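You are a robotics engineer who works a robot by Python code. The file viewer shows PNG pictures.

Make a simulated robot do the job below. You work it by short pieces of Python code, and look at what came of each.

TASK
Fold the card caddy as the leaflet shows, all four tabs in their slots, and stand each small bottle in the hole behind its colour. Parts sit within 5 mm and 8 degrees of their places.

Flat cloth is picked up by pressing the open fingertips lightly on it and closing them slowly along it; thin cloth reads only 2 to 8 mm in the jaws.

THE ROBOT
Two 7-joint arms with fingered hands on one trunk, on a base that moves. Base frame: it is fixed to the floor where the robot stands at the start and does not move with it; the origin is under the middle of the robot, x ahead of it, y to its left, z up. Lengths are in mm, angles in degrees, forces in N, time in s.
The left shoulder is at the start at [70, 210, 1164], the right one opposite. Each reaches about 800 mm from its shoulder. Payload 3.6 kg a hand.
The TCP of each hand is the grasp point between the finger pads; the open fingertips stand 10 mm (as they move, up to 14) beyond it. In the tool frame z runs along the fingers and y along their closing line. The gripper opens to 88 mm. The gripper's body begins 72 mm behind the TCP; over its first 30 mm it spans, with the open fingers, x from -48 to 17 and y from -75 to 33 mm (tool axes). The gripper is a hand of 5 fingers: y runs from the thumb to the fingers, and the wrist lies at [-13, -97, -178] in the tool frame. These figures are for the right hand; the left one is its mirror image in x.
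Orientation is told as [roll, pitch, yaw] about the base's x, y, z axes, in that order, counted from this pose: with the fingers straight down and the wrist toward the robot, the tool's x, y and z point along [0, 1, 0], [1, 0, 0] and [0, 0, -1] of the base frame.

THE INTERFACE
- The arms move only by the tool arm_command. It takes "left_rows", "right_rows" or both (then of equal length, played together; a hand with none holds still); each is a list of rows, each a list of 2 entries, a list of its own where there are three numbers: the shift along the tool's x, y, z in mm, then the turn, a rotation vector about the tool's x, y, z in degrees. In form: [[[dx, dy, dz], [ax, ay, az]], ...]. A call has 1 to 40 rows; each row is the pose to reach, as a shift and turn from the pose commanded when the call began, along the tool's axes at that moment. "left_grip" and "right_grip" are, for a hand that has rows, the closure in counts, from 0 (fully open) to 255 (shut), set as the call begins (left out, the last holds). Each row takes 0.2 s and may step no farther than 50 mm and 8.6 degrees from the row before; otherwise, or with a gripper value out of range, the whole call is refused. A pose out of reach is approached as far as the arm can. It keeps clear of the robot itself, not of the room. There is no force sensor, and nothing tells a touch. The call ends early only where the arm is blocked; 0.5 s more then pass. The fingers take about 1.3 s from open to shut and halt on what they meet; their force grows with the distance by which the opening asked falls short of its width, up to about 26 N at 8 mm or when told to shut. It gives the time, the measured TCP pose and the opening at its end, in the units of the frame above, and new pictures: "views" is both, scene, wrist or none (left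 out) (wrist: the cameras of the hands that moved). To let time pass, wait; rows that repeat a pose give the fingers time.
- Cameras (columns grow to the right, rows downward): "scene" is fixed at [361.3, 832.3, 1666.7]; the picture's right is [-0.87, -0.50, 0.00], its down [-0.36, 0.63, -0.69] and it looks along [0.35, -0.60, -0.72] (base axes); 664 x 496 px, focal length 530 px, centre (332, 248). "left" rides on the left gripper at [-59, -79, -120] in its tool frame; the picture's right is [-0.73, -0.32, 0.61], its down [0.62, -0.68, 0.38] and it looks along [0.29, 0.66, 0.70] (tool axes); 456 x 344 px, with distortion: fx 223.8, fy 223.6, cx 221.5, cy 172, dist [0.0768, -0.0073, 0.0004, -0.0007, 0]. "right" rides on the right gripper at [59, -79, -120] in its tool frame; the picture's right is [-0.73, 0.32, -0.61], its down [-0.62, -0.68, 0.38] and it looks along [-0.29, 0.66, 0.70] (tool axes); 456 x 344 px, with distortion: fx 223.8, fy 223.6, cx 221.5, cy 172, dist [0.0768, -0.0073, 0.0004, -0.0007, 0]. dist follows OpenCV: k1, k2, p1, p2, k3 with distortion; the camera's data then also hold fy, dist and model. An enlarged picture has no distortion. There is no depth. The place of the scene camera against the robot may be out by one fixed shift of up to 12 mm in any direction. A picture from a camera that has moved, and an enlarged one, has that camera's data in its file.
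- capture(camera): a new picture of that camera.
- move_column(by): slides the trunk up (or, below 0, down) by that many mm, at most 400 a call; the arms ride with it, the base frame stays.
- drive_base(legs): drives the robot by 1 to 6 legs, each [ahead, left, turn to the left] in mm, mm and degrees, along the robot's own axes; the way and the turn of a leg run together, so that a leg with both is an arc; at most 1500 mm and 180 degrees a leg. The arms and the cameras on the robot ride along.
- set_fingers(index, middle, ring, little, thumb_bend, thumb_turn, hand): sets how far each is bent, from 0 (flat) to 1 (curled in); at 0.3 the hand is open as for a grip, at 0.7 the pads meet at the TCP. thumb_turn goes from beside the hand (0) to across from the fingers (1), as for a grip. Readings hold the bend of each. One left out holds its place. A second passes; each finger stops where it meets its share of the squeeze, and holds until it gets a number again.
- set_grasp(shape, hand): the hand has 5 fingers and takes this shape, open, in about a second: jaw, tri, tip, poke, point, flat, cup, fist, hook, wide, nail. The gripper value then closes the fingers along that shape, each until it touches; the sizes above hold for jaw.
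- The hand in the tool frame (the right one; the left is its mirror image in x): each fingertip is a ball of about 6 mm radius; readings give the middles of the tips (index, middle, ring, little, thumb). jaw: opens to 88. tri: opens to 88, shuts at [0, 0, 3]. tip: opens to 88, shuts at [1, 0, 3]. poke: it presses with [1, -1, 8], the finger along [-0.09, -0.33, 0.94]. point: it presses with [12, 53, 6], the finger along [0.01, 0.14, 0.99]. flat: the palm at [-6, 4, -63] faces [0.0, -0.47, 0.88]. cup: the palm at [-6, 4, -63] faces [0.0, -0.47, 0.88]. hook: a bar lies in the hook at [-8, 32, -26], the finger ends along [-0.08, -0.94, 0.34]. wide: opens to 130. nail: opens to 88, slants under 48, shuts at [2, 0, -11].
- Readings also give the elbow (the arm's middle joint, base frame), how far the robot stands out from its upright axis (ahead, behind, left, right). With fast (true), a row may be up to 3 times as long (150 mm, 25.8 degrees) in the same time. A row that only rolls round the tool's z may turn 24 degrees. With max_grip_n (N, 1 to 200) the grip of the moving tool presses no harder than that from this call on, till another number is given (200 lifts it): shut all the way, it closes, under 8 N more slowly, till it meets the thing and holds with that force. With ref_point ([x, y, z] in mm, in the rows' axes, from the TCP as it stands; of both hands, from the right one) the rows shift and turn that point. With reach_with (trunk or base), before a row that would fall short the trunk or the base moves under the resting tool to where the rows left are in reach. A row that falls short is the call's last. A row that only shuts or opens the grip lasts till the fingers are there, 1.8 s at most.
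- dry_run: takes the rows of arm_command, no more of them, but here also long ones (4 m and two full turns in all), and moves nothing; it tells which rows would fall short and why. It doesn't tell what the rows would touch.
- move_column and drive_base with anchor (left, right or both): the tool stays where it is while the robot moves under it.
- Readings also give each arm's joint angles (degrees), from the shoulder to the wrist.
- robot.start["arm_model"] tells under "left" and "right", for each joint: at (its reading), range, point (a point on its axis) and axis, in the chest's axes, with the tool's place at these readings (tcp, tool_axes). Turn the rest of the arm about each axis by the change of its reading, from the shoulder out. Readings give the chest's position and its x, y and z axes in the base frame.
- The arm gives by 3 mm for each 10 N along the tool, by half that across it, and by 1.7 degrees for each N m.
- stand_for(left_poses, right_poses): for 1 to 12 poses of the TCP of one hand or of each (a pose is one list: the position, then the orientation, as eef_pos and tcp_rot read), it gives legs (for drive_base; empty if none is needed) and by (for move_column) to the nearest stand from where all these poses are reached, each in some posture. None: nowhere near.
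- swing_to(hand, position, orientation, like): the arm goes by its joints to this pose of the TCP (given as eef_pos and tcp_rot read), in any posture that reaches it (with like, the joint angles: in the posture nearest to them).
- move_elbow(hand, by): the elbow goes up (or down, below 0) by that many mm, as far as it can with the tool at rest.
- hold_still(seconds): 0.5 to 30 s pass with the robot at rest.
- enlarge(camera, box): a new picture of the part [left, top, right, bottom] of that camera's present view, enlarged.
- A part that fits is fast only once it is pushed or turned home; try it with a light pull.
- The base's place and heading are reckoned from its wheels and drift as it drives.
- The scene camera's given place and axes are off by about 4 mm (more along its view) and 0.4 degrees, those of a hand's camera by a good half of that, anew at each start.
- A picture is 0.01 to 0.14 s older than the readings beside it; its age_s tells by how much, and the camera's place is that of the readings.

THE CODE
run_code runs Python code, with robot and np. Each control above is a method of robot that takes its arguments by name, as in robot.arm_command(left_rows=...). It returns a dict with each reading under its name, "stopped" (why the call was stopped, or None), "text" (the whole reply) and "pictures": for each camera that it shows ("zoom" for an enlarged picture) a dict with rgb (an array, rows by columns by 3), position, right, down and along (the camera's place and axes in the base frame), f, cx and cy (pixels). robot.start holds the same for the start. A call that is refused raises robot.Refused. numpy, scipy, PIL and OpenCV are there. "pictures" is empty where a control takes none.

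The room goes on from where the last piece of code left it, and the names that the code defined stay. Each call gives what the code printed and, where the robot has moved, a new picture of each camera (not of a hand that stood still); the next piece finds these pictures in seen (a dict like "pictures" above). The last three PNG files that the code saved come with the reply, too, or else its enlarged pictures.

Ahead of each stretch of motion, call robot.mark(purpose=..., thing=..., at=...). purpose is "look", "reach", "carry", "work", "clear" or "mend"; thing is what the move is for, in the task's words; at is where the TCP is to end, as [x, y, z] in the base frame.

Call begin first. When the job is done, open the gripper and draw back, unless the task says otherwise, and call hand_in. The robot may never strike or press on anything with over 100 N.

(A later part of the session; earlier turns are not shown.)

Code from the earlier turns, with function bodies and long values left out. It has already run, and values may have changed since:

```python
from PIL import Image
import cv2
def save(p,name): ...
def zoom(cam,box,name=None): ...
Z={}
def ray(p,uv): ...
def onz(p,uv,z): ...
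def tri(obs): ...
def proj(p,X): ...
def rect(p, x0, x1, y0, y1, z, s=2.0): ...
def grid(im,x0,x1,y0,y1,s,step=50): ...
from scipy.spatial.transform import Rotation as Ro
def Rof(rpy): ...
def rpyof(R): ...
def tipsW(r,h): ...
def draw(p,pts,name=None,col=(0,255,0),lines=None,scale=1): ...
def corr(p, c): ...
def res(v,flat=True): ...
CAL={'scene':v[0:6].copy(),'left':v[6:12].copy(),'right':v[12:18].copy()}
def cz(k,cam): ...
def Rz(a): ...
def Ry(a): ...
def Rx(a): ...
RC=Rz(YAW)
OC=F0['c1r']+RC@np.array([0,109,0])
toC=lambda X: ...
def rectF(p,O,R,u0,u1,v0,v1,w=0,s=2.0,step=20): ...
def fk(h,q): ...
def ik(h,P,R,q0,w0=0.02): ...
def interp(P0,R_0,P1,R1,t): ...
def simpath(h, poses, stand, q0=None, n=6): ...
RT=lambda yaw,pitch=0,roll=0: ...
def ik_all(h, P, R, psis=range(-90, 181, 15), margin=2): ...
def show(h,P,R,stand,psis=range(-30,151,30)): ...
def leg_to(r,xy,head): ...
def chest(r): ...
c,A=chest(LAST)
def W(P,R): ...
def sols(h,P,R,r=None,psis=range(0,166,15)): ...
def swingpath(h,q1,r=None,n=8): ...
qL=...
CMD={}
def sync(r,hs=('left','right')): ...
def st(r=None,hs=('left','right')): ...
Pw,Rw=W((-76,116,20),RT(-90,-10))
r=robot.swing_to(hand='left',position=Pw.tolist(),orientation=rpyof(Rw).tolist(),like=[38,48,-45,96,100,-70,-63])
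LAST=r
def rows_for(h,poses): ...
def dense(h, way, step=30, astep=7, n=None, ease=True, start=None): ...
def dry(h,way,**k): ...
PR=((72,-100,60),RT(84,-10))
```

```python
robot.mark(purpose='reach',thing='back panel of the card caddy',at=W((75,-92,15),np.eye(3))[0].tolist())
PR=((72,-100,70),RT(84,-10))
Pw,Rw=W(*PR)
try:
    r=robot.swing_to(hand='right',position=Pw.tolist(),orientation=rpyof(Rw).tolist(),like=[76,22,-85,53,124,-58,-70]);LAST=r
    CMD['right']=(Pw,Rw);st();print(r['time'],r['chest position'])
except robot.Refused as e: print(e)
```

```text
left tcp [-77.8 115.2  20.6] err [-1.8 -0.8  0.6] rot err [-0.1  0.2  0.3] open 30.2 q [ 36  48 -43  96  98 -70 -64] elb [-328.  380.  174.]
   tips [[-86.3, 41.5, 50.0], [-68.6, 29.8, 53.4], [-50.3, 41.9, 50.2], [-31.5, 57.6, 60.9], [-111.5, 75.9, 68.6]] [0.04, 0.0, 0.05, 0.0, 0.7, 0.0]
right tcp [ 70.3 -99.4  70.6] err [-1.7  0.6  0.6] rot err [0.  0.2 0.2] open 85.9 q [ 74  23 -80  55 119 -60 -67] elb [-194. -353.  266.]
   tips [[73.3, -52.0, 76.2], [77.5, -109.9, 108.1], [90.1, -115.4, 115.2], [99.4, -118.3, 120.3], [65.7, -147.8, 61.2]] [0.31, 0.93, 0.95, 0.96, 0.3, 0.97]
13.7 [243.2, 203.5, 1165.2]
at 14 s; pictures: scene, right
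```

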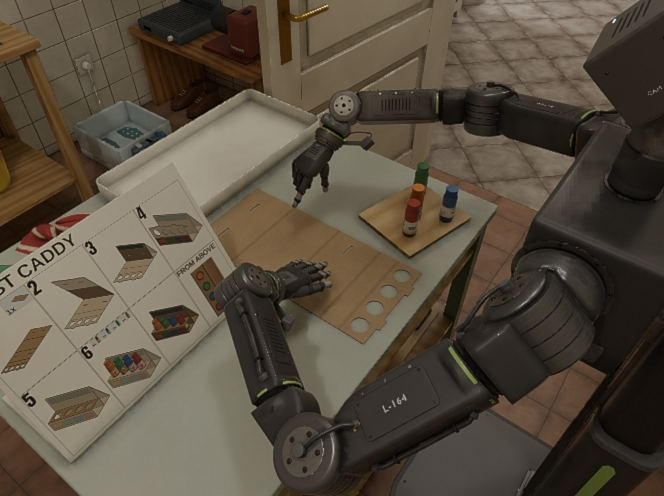

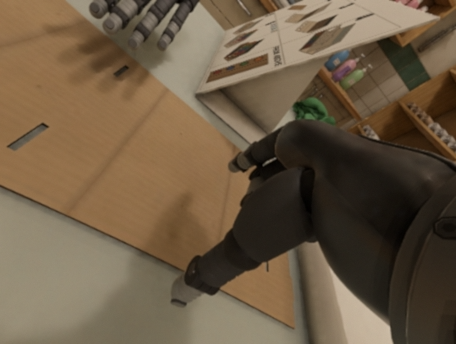

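```python
def go(left=None,right=None,lg=None,rg=None,step=30,astep=7,n=None,ease=True,views=None,quiet=False,hold=0,**kw):
    # left/right: lists of (P,R) in card frame
    global LAST
    ways={h:[W(*x) for x in w] for h,w in (('left',left),('right',right)) if w}
    if n is None: n=max(len(dense(h,w,step,astep,None,ease)) for h,w in ways.items())
    D={h:dense(h,w,step,astep,n,ease) for h,w in ways.items()}
    for h in D: D[h]=D[h]+[D[h][-1]]*hold
    a={h+'_rows':rows_for(h,d) for h,d in D.items()}
    if lg is not None: a['left_grip']=int(lg)
    if rg is not None: a['right_grip']=int(rg)
    if views: a['views']=views
    r=robot.arm_command(**a,**kw);LAST=r
    for h in D: CMD[h]=D[h][-1]
    if r['stopped']: print('STOPPED',r['stopped'])
    if not quiet: print('t',r['time'],'rows',n);st(r,tuple(D))
    return r
def cur(h): return toC(CMD[h][0]),RC.T@CMD[h][1]
robot.mark(purpose='reach',thing='base and back panel of the card caddy',at=W((74,-100,30),np.eye(3))[0].tolist())
r=go(left=[((-74,106,-16),RT(-90,-10)),((-74,106,-27),RT(-90,-10))],right=[((76,-100,32),RT(84,-10))],rg=155,n=7)
print(r['right_fingertips'],r['left_fingertips'])
Z['r6']=zoom('right',[130,130,300,290],'a.png')
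Z['s6']=zoom('scene',[270,160,350,225],'b.png')
```

```text
t 15.6 rows 7
left tcp [-73.8 106.6 -26.7] err [0.2 0.6 0.3] rot err [-0.4  0.2  0.3] open 30.2 q [ 33  44 -45  90  96 -67 -69] elb [-325.  362.  156.]
   tips [[-82.0, 33.5, 4.3], [-64.5, 21.4, 6.6], [-46.3, 33.4, 3.3], [-27.4, 49.2, 13.9], [-107.5, 67.6, 21.5]] [0.02, 0.0, 0.04, 0.0, 0.7, 0.0]
right tcp [  75.6 -101.7   32.1] err [-0.4 -1.7  0.1] rot err [0.  0.2 0.2] open 34.1 q [ 70  20 -79  48 119 -60 -73] elb [-195. -335.  247.]
   tips [[76.7, -80.7, 45.6], [82.8, -112.2, 69.6], [95.4, -117.7, 76.7], [104.7, -120.6, 81.8], [71.6, -127.7, 40.1]] [0.63, 0.93, 0.95, 0.96, 0.43, 1.0]
[[1.0, 23.1, -9.6], [-8.1, -3.0, -38.6], [-21.2, -5.9, -46.4], [-30.7, -7.0, -51.8], [1.4, -24.5, -12.4]] [[-8.7, 77.4, -17.3], [8.7, 89.8, -17.4], [27.0, 77.5, -16.4], [45.9, 64.0, -29.7], [-34.1, 46.9, -40.3]]
at 16 s; pictures: scene, right, left, a.png, b.png
```

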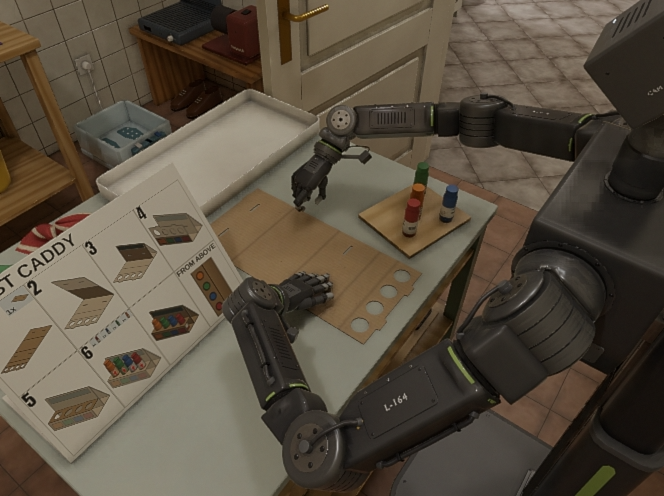

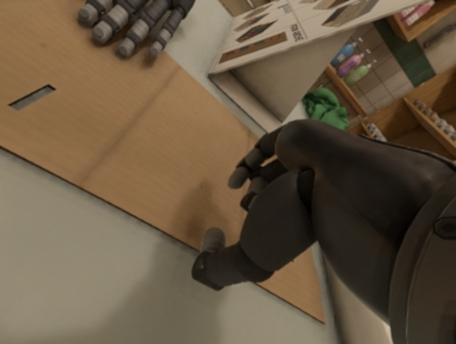

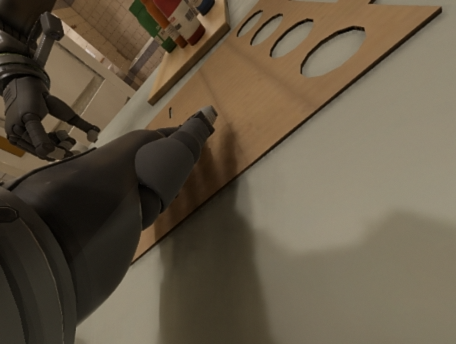

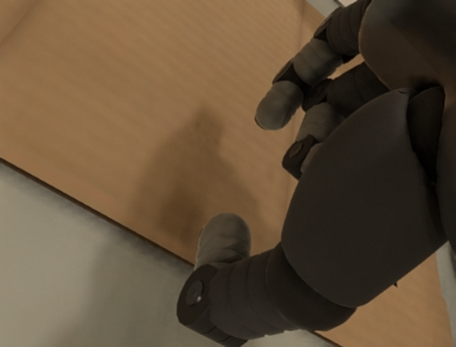

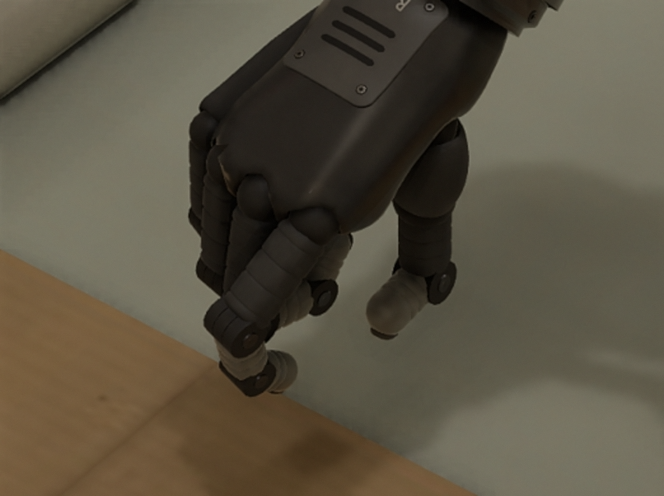

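```python
Z['l6']=zoom('left',[20,90,120,170],'a.png')
Z['r7']=zoom('right',[0,0,200,160],'b.png')
Z['r8']=zoom('right',[170,205,280,300])
Z['r9']=zoom('right',[0,80,340,340])
Z['l7']=zoom('left',[220,0,456,160])
draw(cz('r8','right'),tipsW(LAST,'right'),'c.png',scale=2)
print(proj(cz('s6','scene'),tipsW(LAST,'right')),proj(cz('r7','right'),tipsW(LAST,'left')),proj(cz('l6','left'),tipsW(LAST,'right')))
print(toC(Z['r7']['position']),toC(Z['l6']['position']))
```

```text
[[290.38 370.23]
 [338.88 243.37]
 [316.12 198.2 ]
 [297.25 167.44]
 [402.58 306.57]] [[195.93  50.56]
 [221.88  85.39]
 [271.8  116.32]
 [332.39 118.79]
 [196.72 -46.71]] [[256.81 273.23]
 [197.42 190.31]
 [158.91 195.35]
 [130.5  200.81]
 [319.15 198.15]]
[   6.04 -192.96  138.6 ] [-131.8   204.67   78.2 ]
at 16 s; pictures: a.png, b.png, c.png
```

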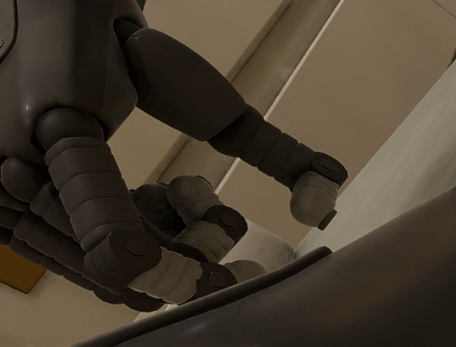

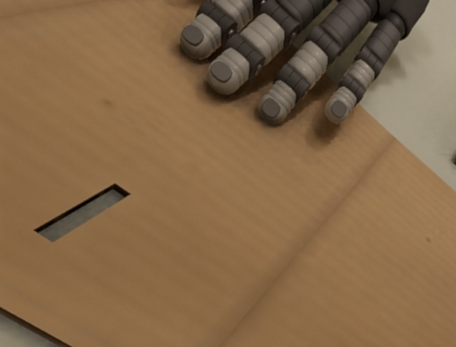

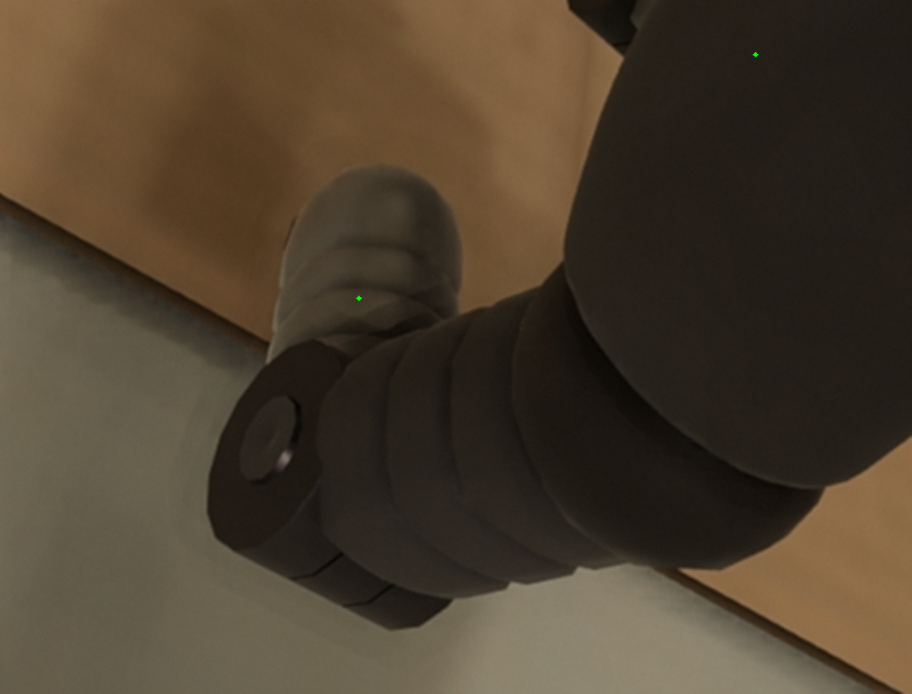

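```python
r=robot.capture(camera='right');print(r.keys());print(r['text'][:1500])
```

```text
dict_keys(['stopped', 'text', 'taken', 'pictures'])
taken
at 16 s; pictures: none, as the robot has not moved
```

```python
Pl,Pr,Ps=cz('l6','left'),cz('r8','right'),cz('s6','scene')
for n,a,b,c_ in [('tip',(311,203),(186,126),(385,313)),('ip',(329,162),(134,219),(444,284))]:
    X,e=tri([(Pl,a),(Pr,b)]);print(n,toC(X),e,proj(Ps,X),c_)
    X,e=tri([(Pl,a),(Pr,b),(Ps,c_)]);print(n,toC(X),e)
X,e=tri([(Pl,(321,229)),(Ps,(383,338))]);print('nail',toC(X),e)
b=(-230,270,-150,150)
Image.fromarray(np.hstack([rectF(cz('r9','right'),OC,RC,*b,-1.5,2,50),rectF(cz('l7','left'),OC,RC,*b,-1.5,2,50)])).save('a.png')
for w in (0,-1.5,-3):
    print(w,[toC(onz(cz('r7','right'),uv,OC[2]+w)) for uv in [(35,231),(115,184),(130,194),(50,241)]])
    print('  edge',[toC(onz(cz('r8','right'),uv,OC[2]+w)) for uv in [(0,96),(130,171),(340,283),(445,340)]])
```

```text
tip [  72.   -123.88   41.1 ] [0.6, 0.6] [[393.52 310.19]] (385, 313)
tip [  72.69 -122.91   40.62] [1.1, 1.0, 1.4]
ip [  65.26 -142.14   42.88] [0.6, 0.6] [[448.32 282.56]] (444, 284)
ip [  65.61 -141.68   42.62] [0.7, 0.9, 0.8]
nail [  72.82 -116.89   34.89] [1.7, 1.7]
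0 [array([-55.41, -85.98,   0.  ]), array([-55.62, -54.17,   0.  ]), array([-51.  , -54.06,   0.  ]), array([-51.48, -86.18,   0.  ])]
  edge [array([  56.7 , -110.28,    0.  ]), array([  88.09, -110.86,    0.  ]), array([ 149.24, -109.99,    0.  ]), array([ 186.51, -109.69,    0.  ])]
-1.5 [array([-56.08, -84.8 ,  -1.5 ]), array([-56.29, -52.65,  -1.5 ]), array([-51.63, -52.53,  -1.5 ]), array([-52.11, -85.01,  -1.5 ])]
  edge [array([  57.25, -109.37,   -1.5 ]), array([  88.99, -109.96,   -1.5 ]), array([ 150.81, -109.07,   -1.5 ]), array([ 188.49, -108.77,   -1.5 ])]
-3 [array([-56.75, -83.63,  -3.  ]), array([-56.96, -51.12,  -3.  ]), array([-52.25, -51.01,  -3.  ]), array([-52.74, -83.84,  -3.  ])]
  edge [array([  57.81, -108.46,   -3.  ]), array([  89.89, -109.05,   -3.  ]), array([ 152.38, -108.16,   -3.  ]), array([ 190.47, -107.86,   -3.  ])]
at 16 s; pictures: a.png
```

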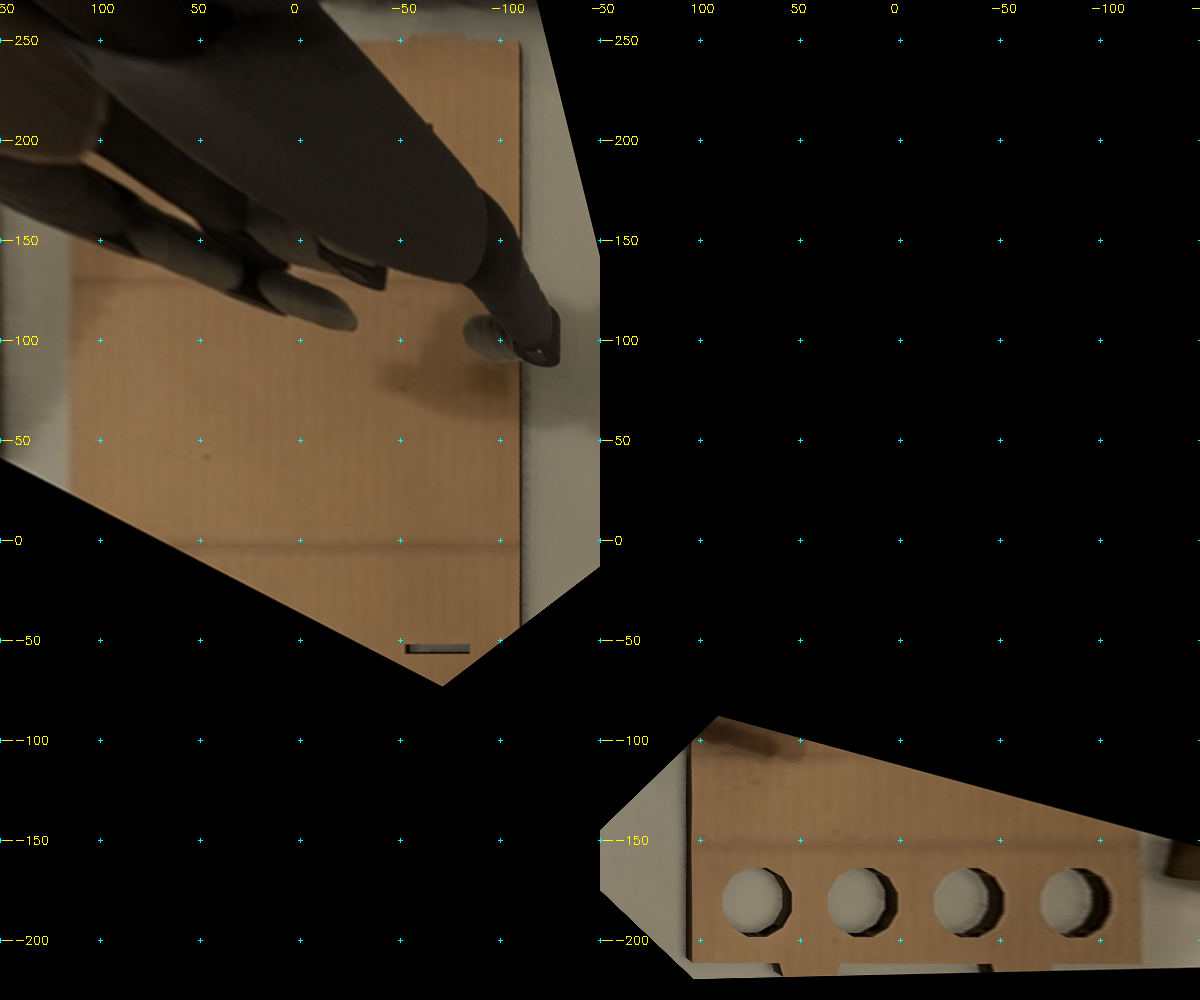

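```python
r=robot.set_fingers(index=0.0,hand='right');LAST=r
print(r['right_fingertips'],r['right_bend'],r['right_shape'],r['left_fingertips'])
th=np.array(r['right_fingertips'][4])
def at(tip_tool,P,R): return (np.array(P,float)-R@np.array(tip_tool,float),R)
RN=RT(86,-3)
r=go(left=[((-74,106,-31),RT(-90,-10))],right=[at(th,(76,-122,14),RN),at(th,(76,-122,6.0),RN)],n=7)
print(r['right_fingertips'],r['left_fingertips'])
Z['r8']=zoom('right',[170,205,280,300],'a.png')
Z['s6']=zoom('scene',[285,180,345,225],'b.png')
```

```text
[[8.4, 65.0, -12.2], [-8.1, -3.0, -38.6], [-21.2, -5.9, -46.4], [-30.7, -7.0, -51.8], [1.4, -24.5, -12.4]] [0.19, 0.93, 0.95, 0.96, 0.39, 1.0] fingers [[-9.3, 76.7, -15.3], [8.7, 89.8, -17.4], [25.9, 77.3, -14.0], [45.9, 64.0, -29.7], [-34.1, 46.9, -40.3]]
t 19.2 rows 7
left tcp [-74.3 105.  -28. ] err [-0.3 -1.   3. ] rot err [-0.5  0.  -0.1] open 30.3 q [ 33  44 -45  89  96 -67 -70] elb [-325.  362.  156.]
   tips [[-82.8, 31.4, 3.6], [-64.5, 17.4, 10.5], [-47.1, 29.5, 4.8], [-28.5, 47.4, 12.9], [-108.4, 66.3, 20.2]] [0.02, 0.0, 0.03, 0.0, 0.7, 0.0]
right tcp [ 80.4 -96.6  -4.7] err [1.3 0.4 0.4] rot err [ 0.2 -0.  -0. ] open 90.4 q [ 70  12 -81  35 115 -62 -77] elb [-188. -291.  243.]
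   tips [[76.0, -16.9, 21.4], [88.1, -102.3, 33.7], [101.0, -106.6, 41.3], [110.3, -108.6, 46.6], [77.3, -121.6, 6.3]] [0.0, 0.93, 0.95, 0.96, 0.41, 1.0]
[[10.0, 80.6, -21.6], [-8.1, -3.0, -38.6], [-21.2, -5.9, -46.4], [-30.7, -7.0, -51.8], [1.4, -24.5, -12.4]] [[-8.4, 78.1, -17.7], [9.9, 93.1, -21.9], [27.3, 80.2, -18.5], [45.9, 64.0, -29.7], [-34.1, 46.9, -40.3]]
at 19 s; pictures: scene, right, a.png, b.png
```

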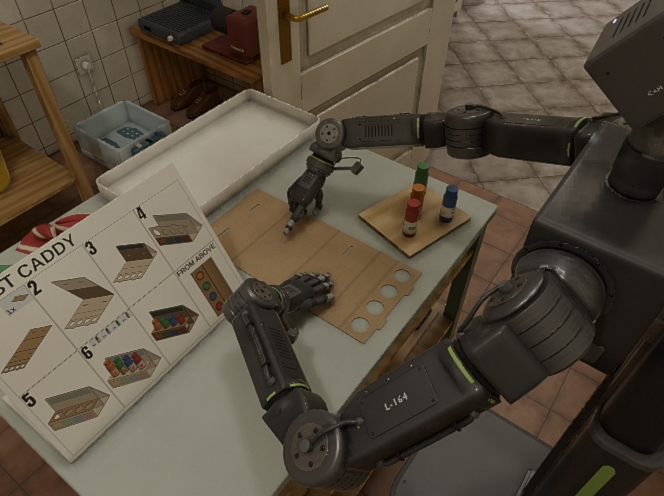

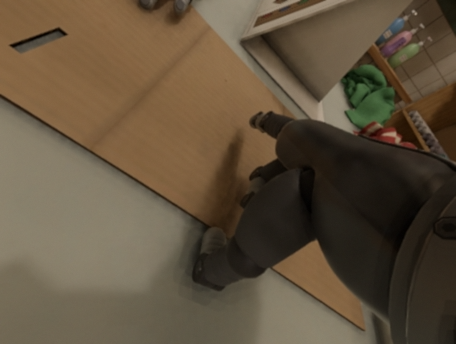

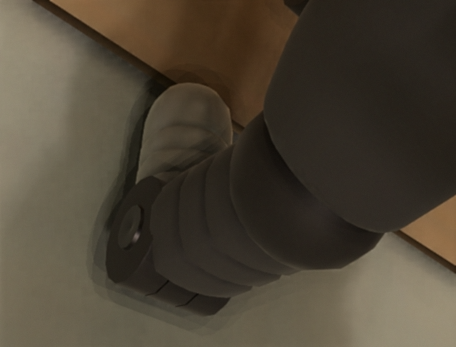

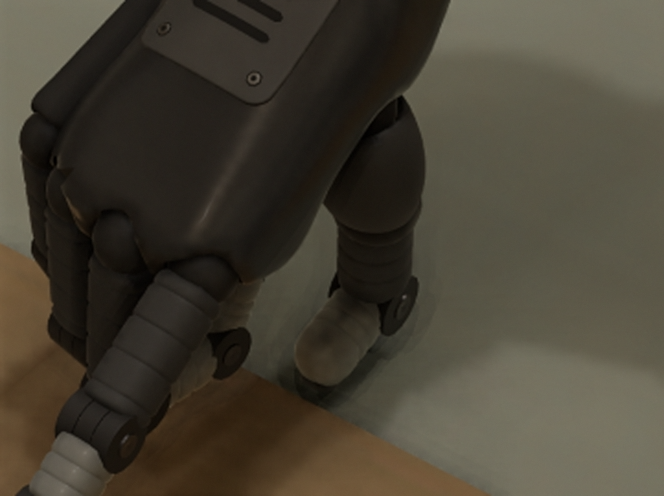

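```python
p=robot.capture(camera='left')['pictures']['left']
uv=proj(corr(p,CAL['left']),W((77,-118,3),np.eye(3))[0])[0];print(uv)
Z['l6']=zoom('left',[uv[0]-38,uv[1]-28,uv[0]+38,uv[1]+28])
Image.fromarray(cv2.resize(np.clip(Z['l6']['rgb']*1.6,0,255).astype(np.uint8),None,fx=2,fy=2,interpolation=cv2.INTER_CUBIC)).save('a.png')
Image.fromarray(cv2.resize(np.clip(Z['s6']['rgb'][250:460,220:460]*2.0,0,255).astype(np.uint8),None,fx=3,fy=3,interpolation=cv2.INTER_CUBIC)).save('b.png')
print([toC(onz(cz('r8','right'),uv,OC[2])) for uv in [(35,0),(160,78),(400,232),(456,266)]])
```

```text
[112.67 155.99]
[array([  47.93, -112.75,    0.  ]), array([  72.72, -112.27,    0.  ]), array([ 131.22, -111.91,    0.  ]), array([ 147.39, -111.45,    0.  ])]
at 19 s; pictures: a.png, b.png
```

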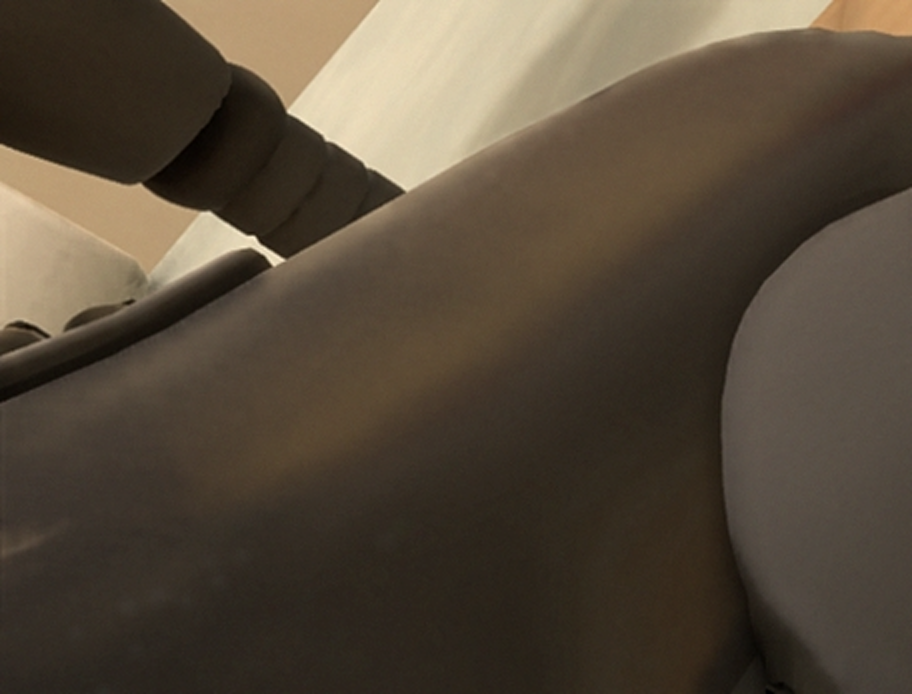

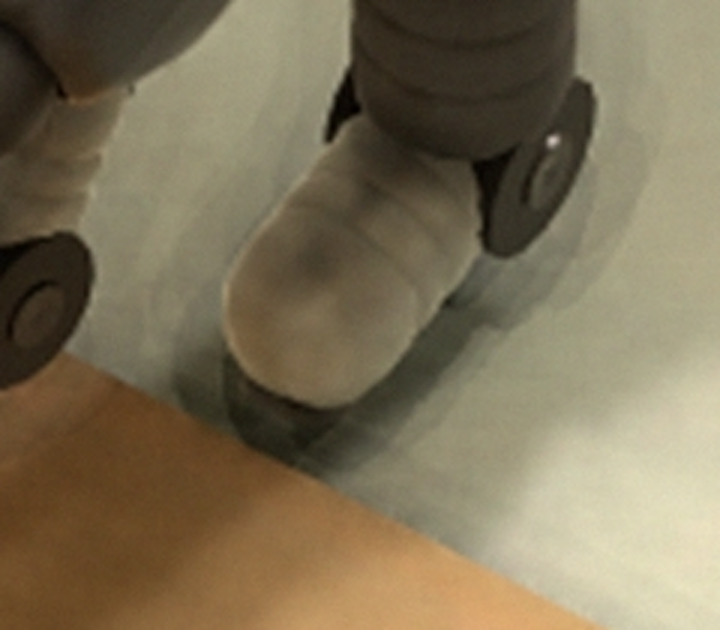

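```python
robot.mark(purpose='work',thing='back panel of the card caddy',at=W((79,-87,-7),np.eye(3))[0].tolist())
r=go(right=[at(th,(76,-121.5,4.0),RN),at(th,(76,-112,4.0),RN)],n=6)
print(r['right_fingertips'])
Z['r8']=zoom('right',[170,205,280,300],'a.png')
Z['s6']=zoom('scene',[285,180,345,225])
def bright(p,name,box=None,k=2,g=1.8):
    im=np.asarray(p['rgb']).astype(float)
    if box: im=im[box[1]:box[3],box[0]:box[2]]
    Image.fromarray(cv2.resize(np.clip(im*g,0,255).astype(np.uint8),None,fx=k,fy=k,interpolation=cv2.INTER_CUBIC)).save(name)
bright(Z['s6'],'b.png',(160,250,460,490),3)
print([toC(onz(cz('r8','right'),uv,OC[2])) for uv in [(35,0),(160,78),(400,232),(456,266)]])
```

```text
t 21.1 rows 6
right tcp [ 79.  -86.9  -5.5] err [-0.2  0.1  1.6] rot err [ 0.2 -0.  -0. ] open 92.2 q [ 70  10 -81  34 115 -62 -77] elb [-188. -279.  243.]
   tips [[74.5, -7.2, 20.6], [86.7, -92.6, 32.9], [99.5, -96.9, 40.5], [108.9, -98.9, 45.8], [76.7, -112.0, 4.4]] [0.0, 0.93, 0.95, 0.96, 0.41, 1.0]
[[10.0, 80.6, -21.6], [-8.1, -3.0, -38.6], [-21.2, -5.9, -46.4], [-30.7, -7.0, -51.8], [0.5, -24.6, -11.3]]
[array([  49.23, -103.04,    0.  ]), array([  73.92, -102.5 ,    0.  ]), array([ 132.26, -101.98,    0.  ]), array([ 148.41, -101.48,    0.  ])]
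at 21 s; pictures: scene, right, a.png, b.png
```

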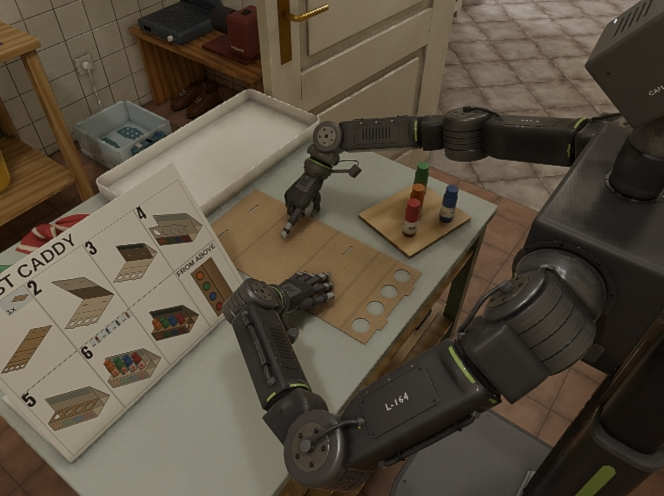

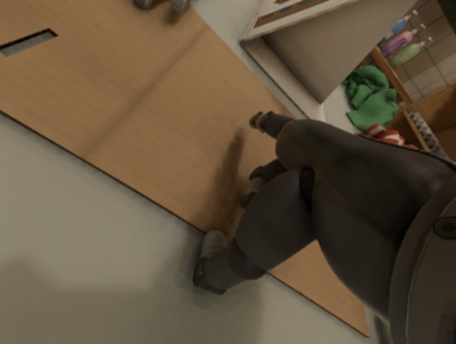

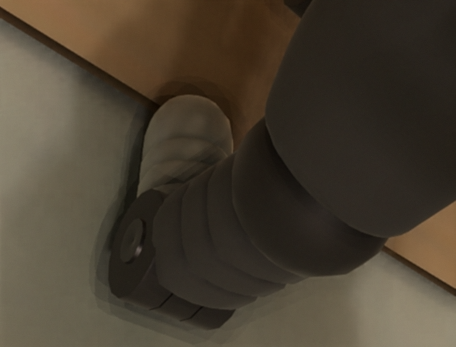

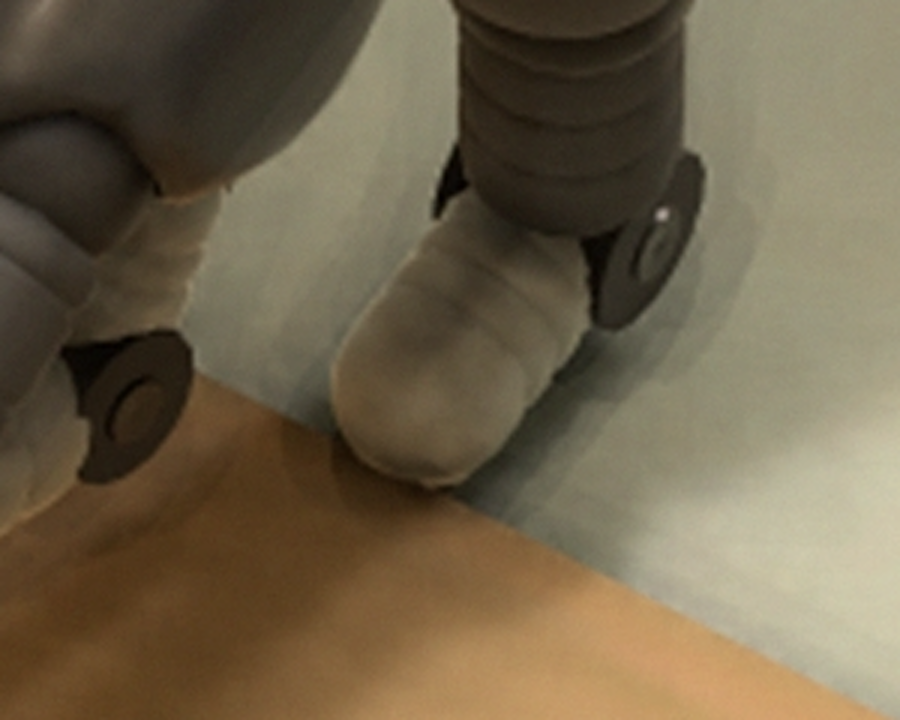

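```python
Z['sall2']=zoom('scene',[190,160,470,370])
b=(-240,270,-150,150)
a=rectF(cz('sall','scene'),OC,RC,*b,0,2,50);c_=rectF(cz('sall2','scene'),OC,RC,*b,0,2,50)
Image.fromarray(np.hstack([a,c_])).save('a.png')
print([toC(onz(cz('r8','right'),uv,OC[2])) for uv in [(5,0),(158,104),(390,238),(456,280)]])
Z['r9']=zoom('right',[120,170,240,260]);bright(Z['r9'],'b.png')
```

```text
[array([  45.07, -105.81,    0.  ]), array([  75.04, -106.67,    0.  ]), array([ 129.81, -104.19,    0.  ]), array([ 148.58, -104.05,    0.  ])]
at 21 s; pictures: a.png, b.png
```

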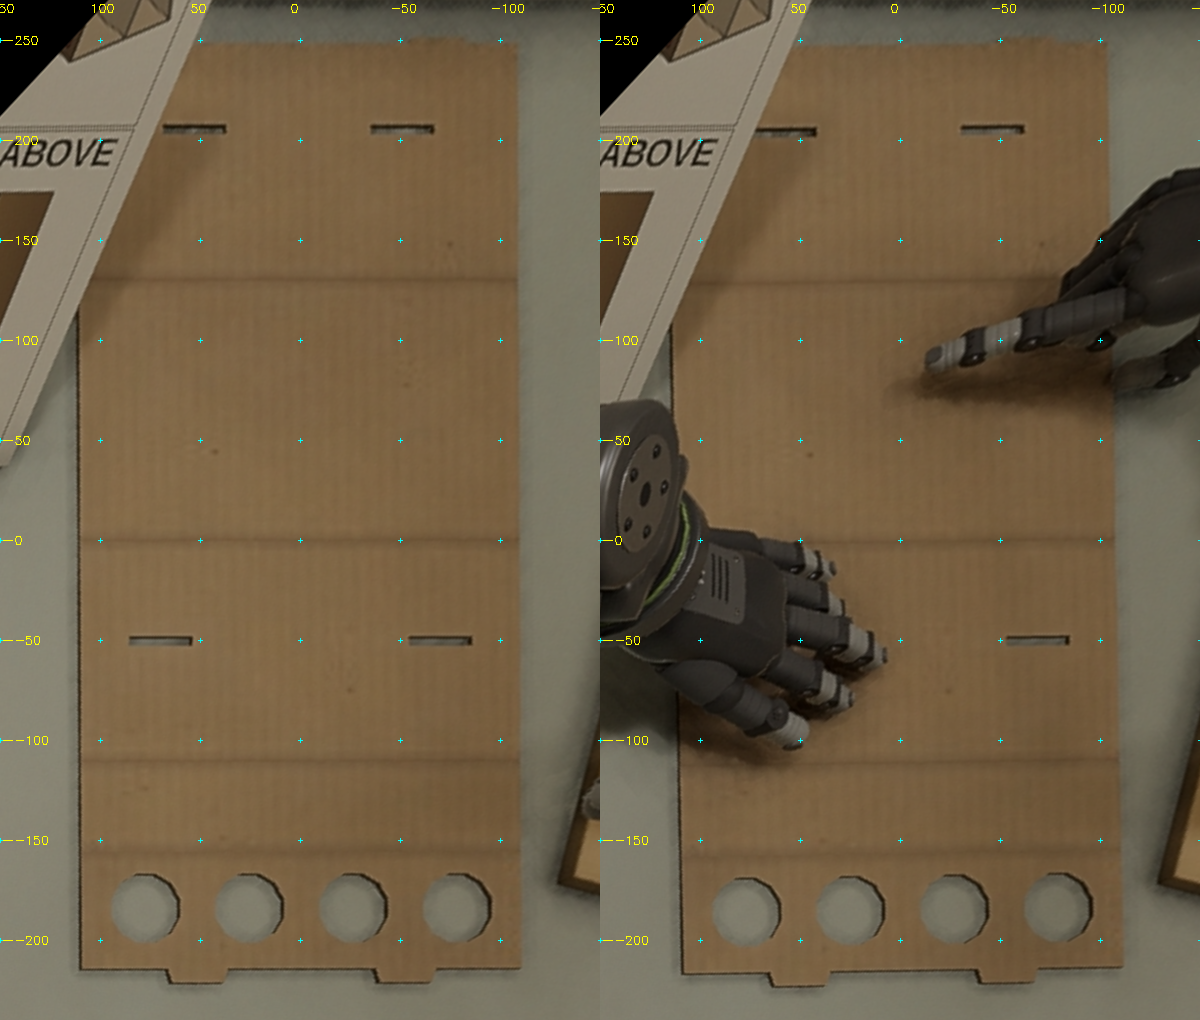

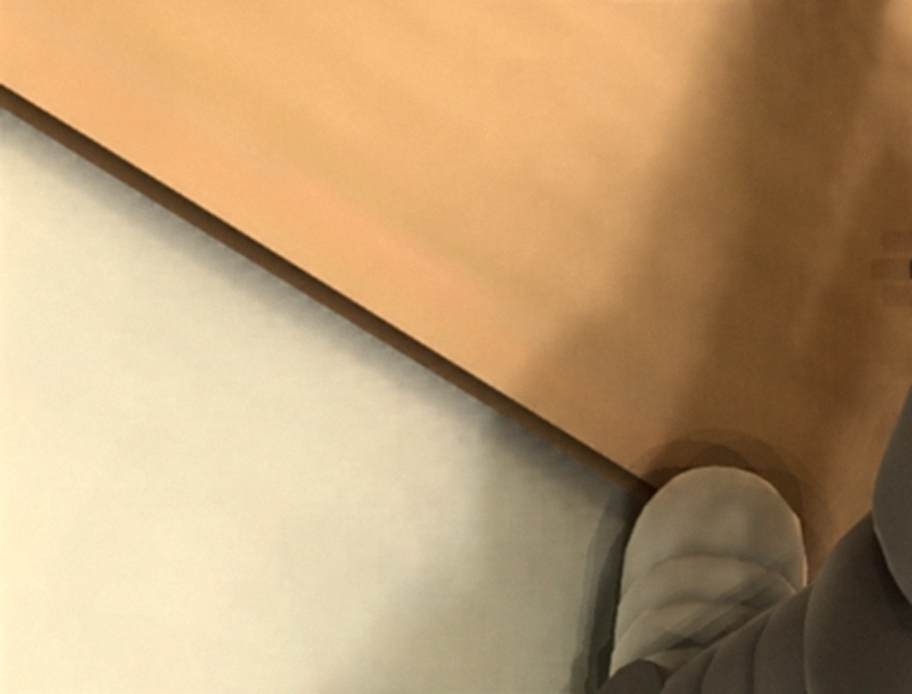

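```python
def rot1(PR,ang,dv=0,c=(0,0,0)):
    c=np.array(c,float);return (Ry(-ang)@(PR[0]-c)+c+[0,dv,0],Ry(-ang)@PR[1])
N0=cur('right')
robot.mark(purpose='work',thing='back panel of the card caddy',at=W(*rot1(N0,14))[0].tolist())
r=go(right=[rot1(N0,a,0.5) for a in (3,7,11,14)],n=7)
Z['r9']=zoom('right',[120,170,280,290]);bright(Z['r9'],'a.png',g=1.3)
Z['s6']=zoom('scene',[230,150,370,255],'b.png')
```

```text
t 23.1 rows 7
right tcp [ 77.9 -85.3  11.7] err [-0.6  1.2 -0.6] rot err [-0.1 -0.1 -0.1] open 90.2 q [ 71  23 -87  62 107 -44 -67] elb [-197. -351.  248.]
   tips [[67.4, -5.4, 35.5], [76.0, -90.9, 50.8], [86.6, -95.1, 61.4], [94.4, -97.1, 68.8], [72.4, -109.8, 21.2]] [0.0, 0.93, 0.95, 0.96, 0.42, 1.0]
at 23 s; pictures: scene, right, a.png, b.png
```

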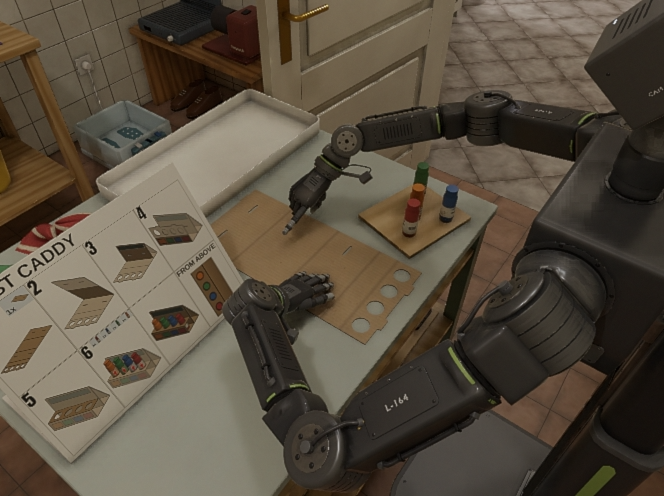

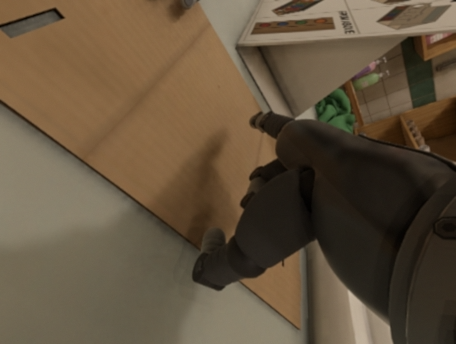

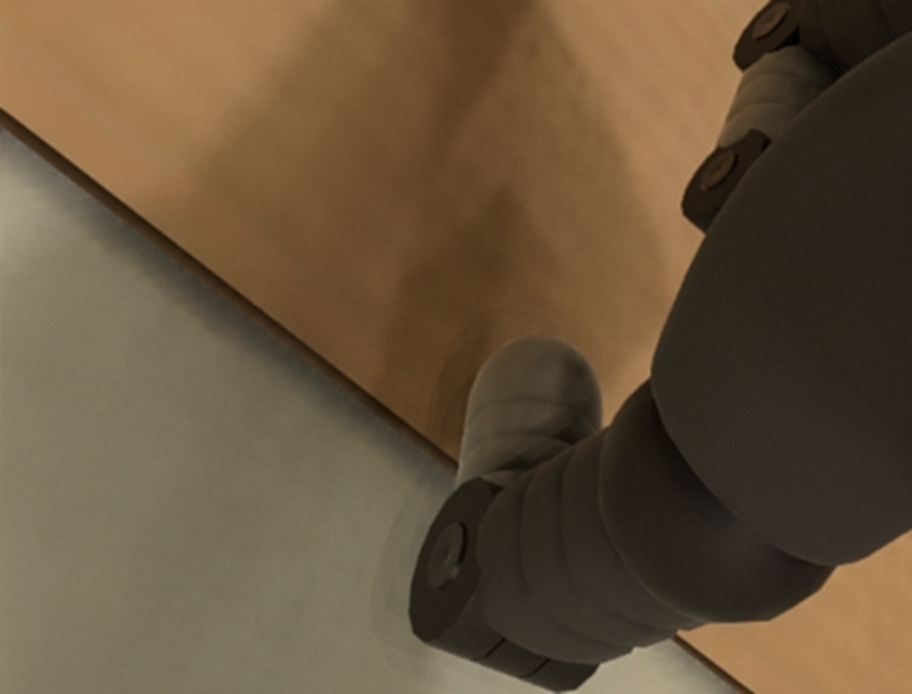

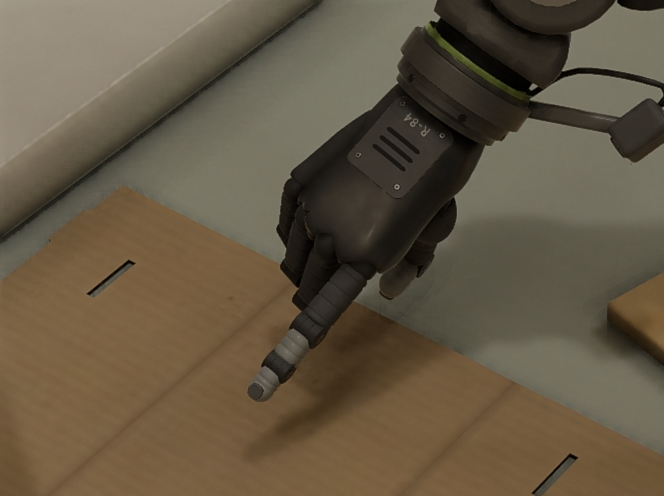

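```python
def fit2d(A,B):
    A=np.array(A,float);B=np.array(B,float);a=A-A.mean(0);b=B-B.mean(0)
    th=np.arctan2((a[:,0]*b[:,1]-a[:,1]*b[:,0]).sum(),(a*b).sum());R=Rz(np.degrees(th))[:2,:2]
    t=B.mean(0)-R@A.mean(0);return t,np.degrees(th),np.abs(A@R.T+t-B).max()
Z['sall2']=zoom('scene',[190,160,470,370])
b=(-290,270,-150,150)
Image.fromarray(np.hstack([rectF(cz('sall2','scene'),OC,RC,*b,0,2,50),rectF(cz('sall2','scene'),OC,RC,*b,-2,2,50)])).save('a.png')
Z['te']=zoom('scene',[330,290,430,400],'b.png')
for P,R in [((-265,106,-31),RT(-90,-10)),rot1((np.array((-265,106,-31.)),RT(-90,-10)),14,c=(-256,0,-2))]:
    print([(psi,np.round(q).astype(int).tolist()) for psi,q,E in sols('left',P,R) if q[5]<0])
for P,R in [((30,-10,40),RT(0)),((30,-10,40),RT(15)),((145,-10,40),RT(0)),((145,-10,40),RT(15,-10)),((-190,20,200),RT(15,-10)),((-250,20,130),RT(15,-10)),((-250,20,130),RT(30,-10)),((-185,20,20),RT(15,-10)),((-185,20,20),RT(30,-10))]:
    print(P,np.round(rpyof(R)),[(psi,np.round(q).astype(int).tolist()) for psi,q,E in sols('right',P,R,psis=range(60,166,15)) if q[5]<0])
```

```text
[(60, [-15, 48, -14, 128, 79, -67, -61]), (75, [-7, 60, -28, 128, 84, -54, -59]), (90, [14, 71, -54, 128, 90, -40, -58]), (105, [57, 74, -102, 128, 97, -26, -59]), (120, [90, 66, -140, 128, 113, -13, -70])]
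[(45, [-25, 33, -1, 132, 69, -72, -76]), (60, [-24, 46, -9, 132, 73, -59, -71]), (75, [-18, 59, -20, 132, 75, -45, -66]), (90, [-2, 71, -42, 132, 76, -32, -60]), (105, [43, 76, -92, 132, 73, -18, -51]), (120, [86, 70, -140, 132, 44, -6, -16])]
(30, -10, 40) [0. 0. 0.] [(75, [69, 11, -84, 83, 34, -77, 75]), (90, [79, 11, -97, 83, 43, -71, 83]), (105, [88, 9, -110, 83, 51, -64, 90]), (120, [97, 4, -123, 83, 58, -56, 97]), (135, [104, -2, -135, 83, 66, -47, 103])]
(30, -10, 40) [ 0.  0. 15.] [(60, [58, 12, -69, 84, 30, -74, 50]), (75, [68, 15, -83, 84, 38, -68, 59]), (90, [78, 15, -97, 84, 45, -61, 68]), (105, [88, 13, -110, 84, 52, -54, 76]), (120, [97, 8, -123, 84, 57, -45, 84]), (135, [105, 2, -135, 84, 62, -36, 92])]
(145, -10, 40) [0. 0. 0.] [(60, [70, -8, -67, 35, 32, -60, 47]), (75, [74, -7, -81, 35, 44, -57, 51]), (90, [78, -7, -95, 35, 56, -53, 55]), (105, [83, -7, -109, 35, 68, -49, 58]), (120, [87, -9, -122, 35, 82, -45, 59]), (135, [90, -12, -136, 35, 96, -40, 60])]
(145, -10, 40) [  0. -10.  15.] [(60, [64, 3, -68, 53, 29, -51, 40]), (75, [70, 4, -81, 53, 37, -47, 48]), (90, [77, 5, -95, 53, 45, -42, 56]), (105, [83, 3, -109, 53, 53, -37, 63]), (120, [89, 0, -123, 53, 60, -31, 69]), (135, [94, -4, -136, 53, 68, -25, 76])]
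(-190, 20, 200) [  0. -10.  15.] [(135, [132, 3, -112, 134, 62, -69, 126]), (150, [144, -3, -119, 134, 64, -57, 133]), (165, [155, -10, -124, 134, 64, -44, 141])]
(-250, 20, 130) [  0. -10.  15.] [(150, [137, -18, -119, 140, 56, -68, 154])]
(-250, 20, 130) [  0. -10.  30.] []
(-185, 20, 20) [  0. -10.  15.] [(135, [107, -13, -136, 124, 34, -74, 146])]
(-185, 20, 20) [  0. -10.  30.] [(90, [75, 17, -113, 127, 14, -79, 96]), (105, [87, 11, -123, 127, 17, -75, 109]), (120, [97, 3, -132, 127, 19, -71, 123]), (135, [107, -6, -139, 127, 20, -66, 137]), (150, [115, -17, -144, 127, 20, -62, 151])]
at 23 s; pictures: a.png, b.png
```

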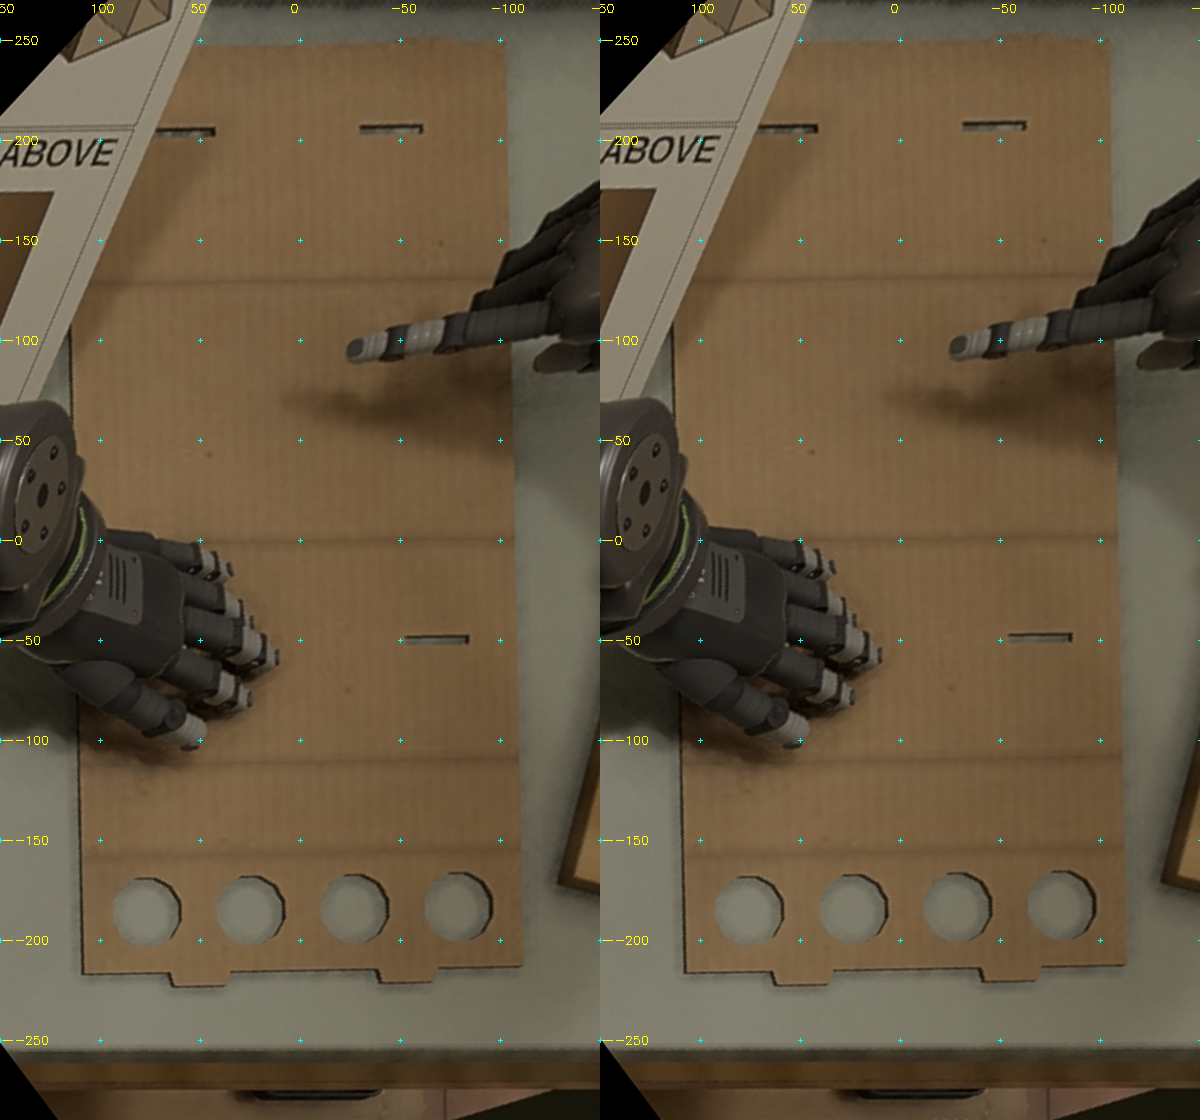

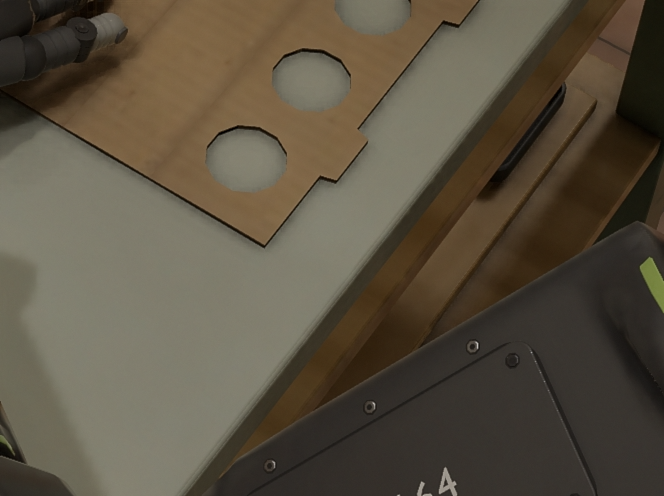

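```python
robot.mark(purpose='mend',thing='card caddy, slid to the table edge to raise its far end',at=W((-264,106,-31),np.eye(3))[0].tolist())
L0=cur('left');P,R=cur('right')
r=go(left=[(L0[0]+[-90,0,0],L0[1])],right=[(P+[0,0,35],R),((70,-40,100),RT(30,-5)),((70,-15,105),RT(8,0))],astep=8)
Z['sall2']=zoom('scene',[190,160,470,400])
b=(-360,270,-150,150)
Image.fromarray(rectF(cz('sall2','scene'),OC,RC,*b,0,1.6,50)).save('a.png')
```

```text
t 26.6 rows 14
left tcp [-161.9  105.6  -28.1] err [ 2.1 -0.4  2.9] rot err [-1.1 -0.2  0.3] open 29.8 q [ 20  55 -43 110  95 -57 -64] elb [-389.  404.  171.]
   tips [[-171.4, 32.9, 2.7], [-152.5, 20.7, 5.0], [-135.7, 32.1, 2.6], [-115.8, 48.8, 13.5], [-196.0, 67.1, 20.4]] [0.04, 0.0, 0.05, 0.0, 0.7, 0.0]
right tcp [ 69.1 -14.3 105.6] err [-0.9  0.7  0.6] rot err [-0.1  0.2  0. ] open 90.2 q [ 88  12 -98  78  55 -64  68] elb [-174. -294.  326.]
   tips [[147.6, 6.9, 126.9], [67.4, -22.6, 144.2], [66.4, -36.0, 152.1], [66.6, -45.5, 157.5], [45.2, -16.3, 117.5]] [0.0, 0.93, 0.95, 0.96, 0.42, 1.0]
at 27 s; pictures: scene, right, left, a.png
```

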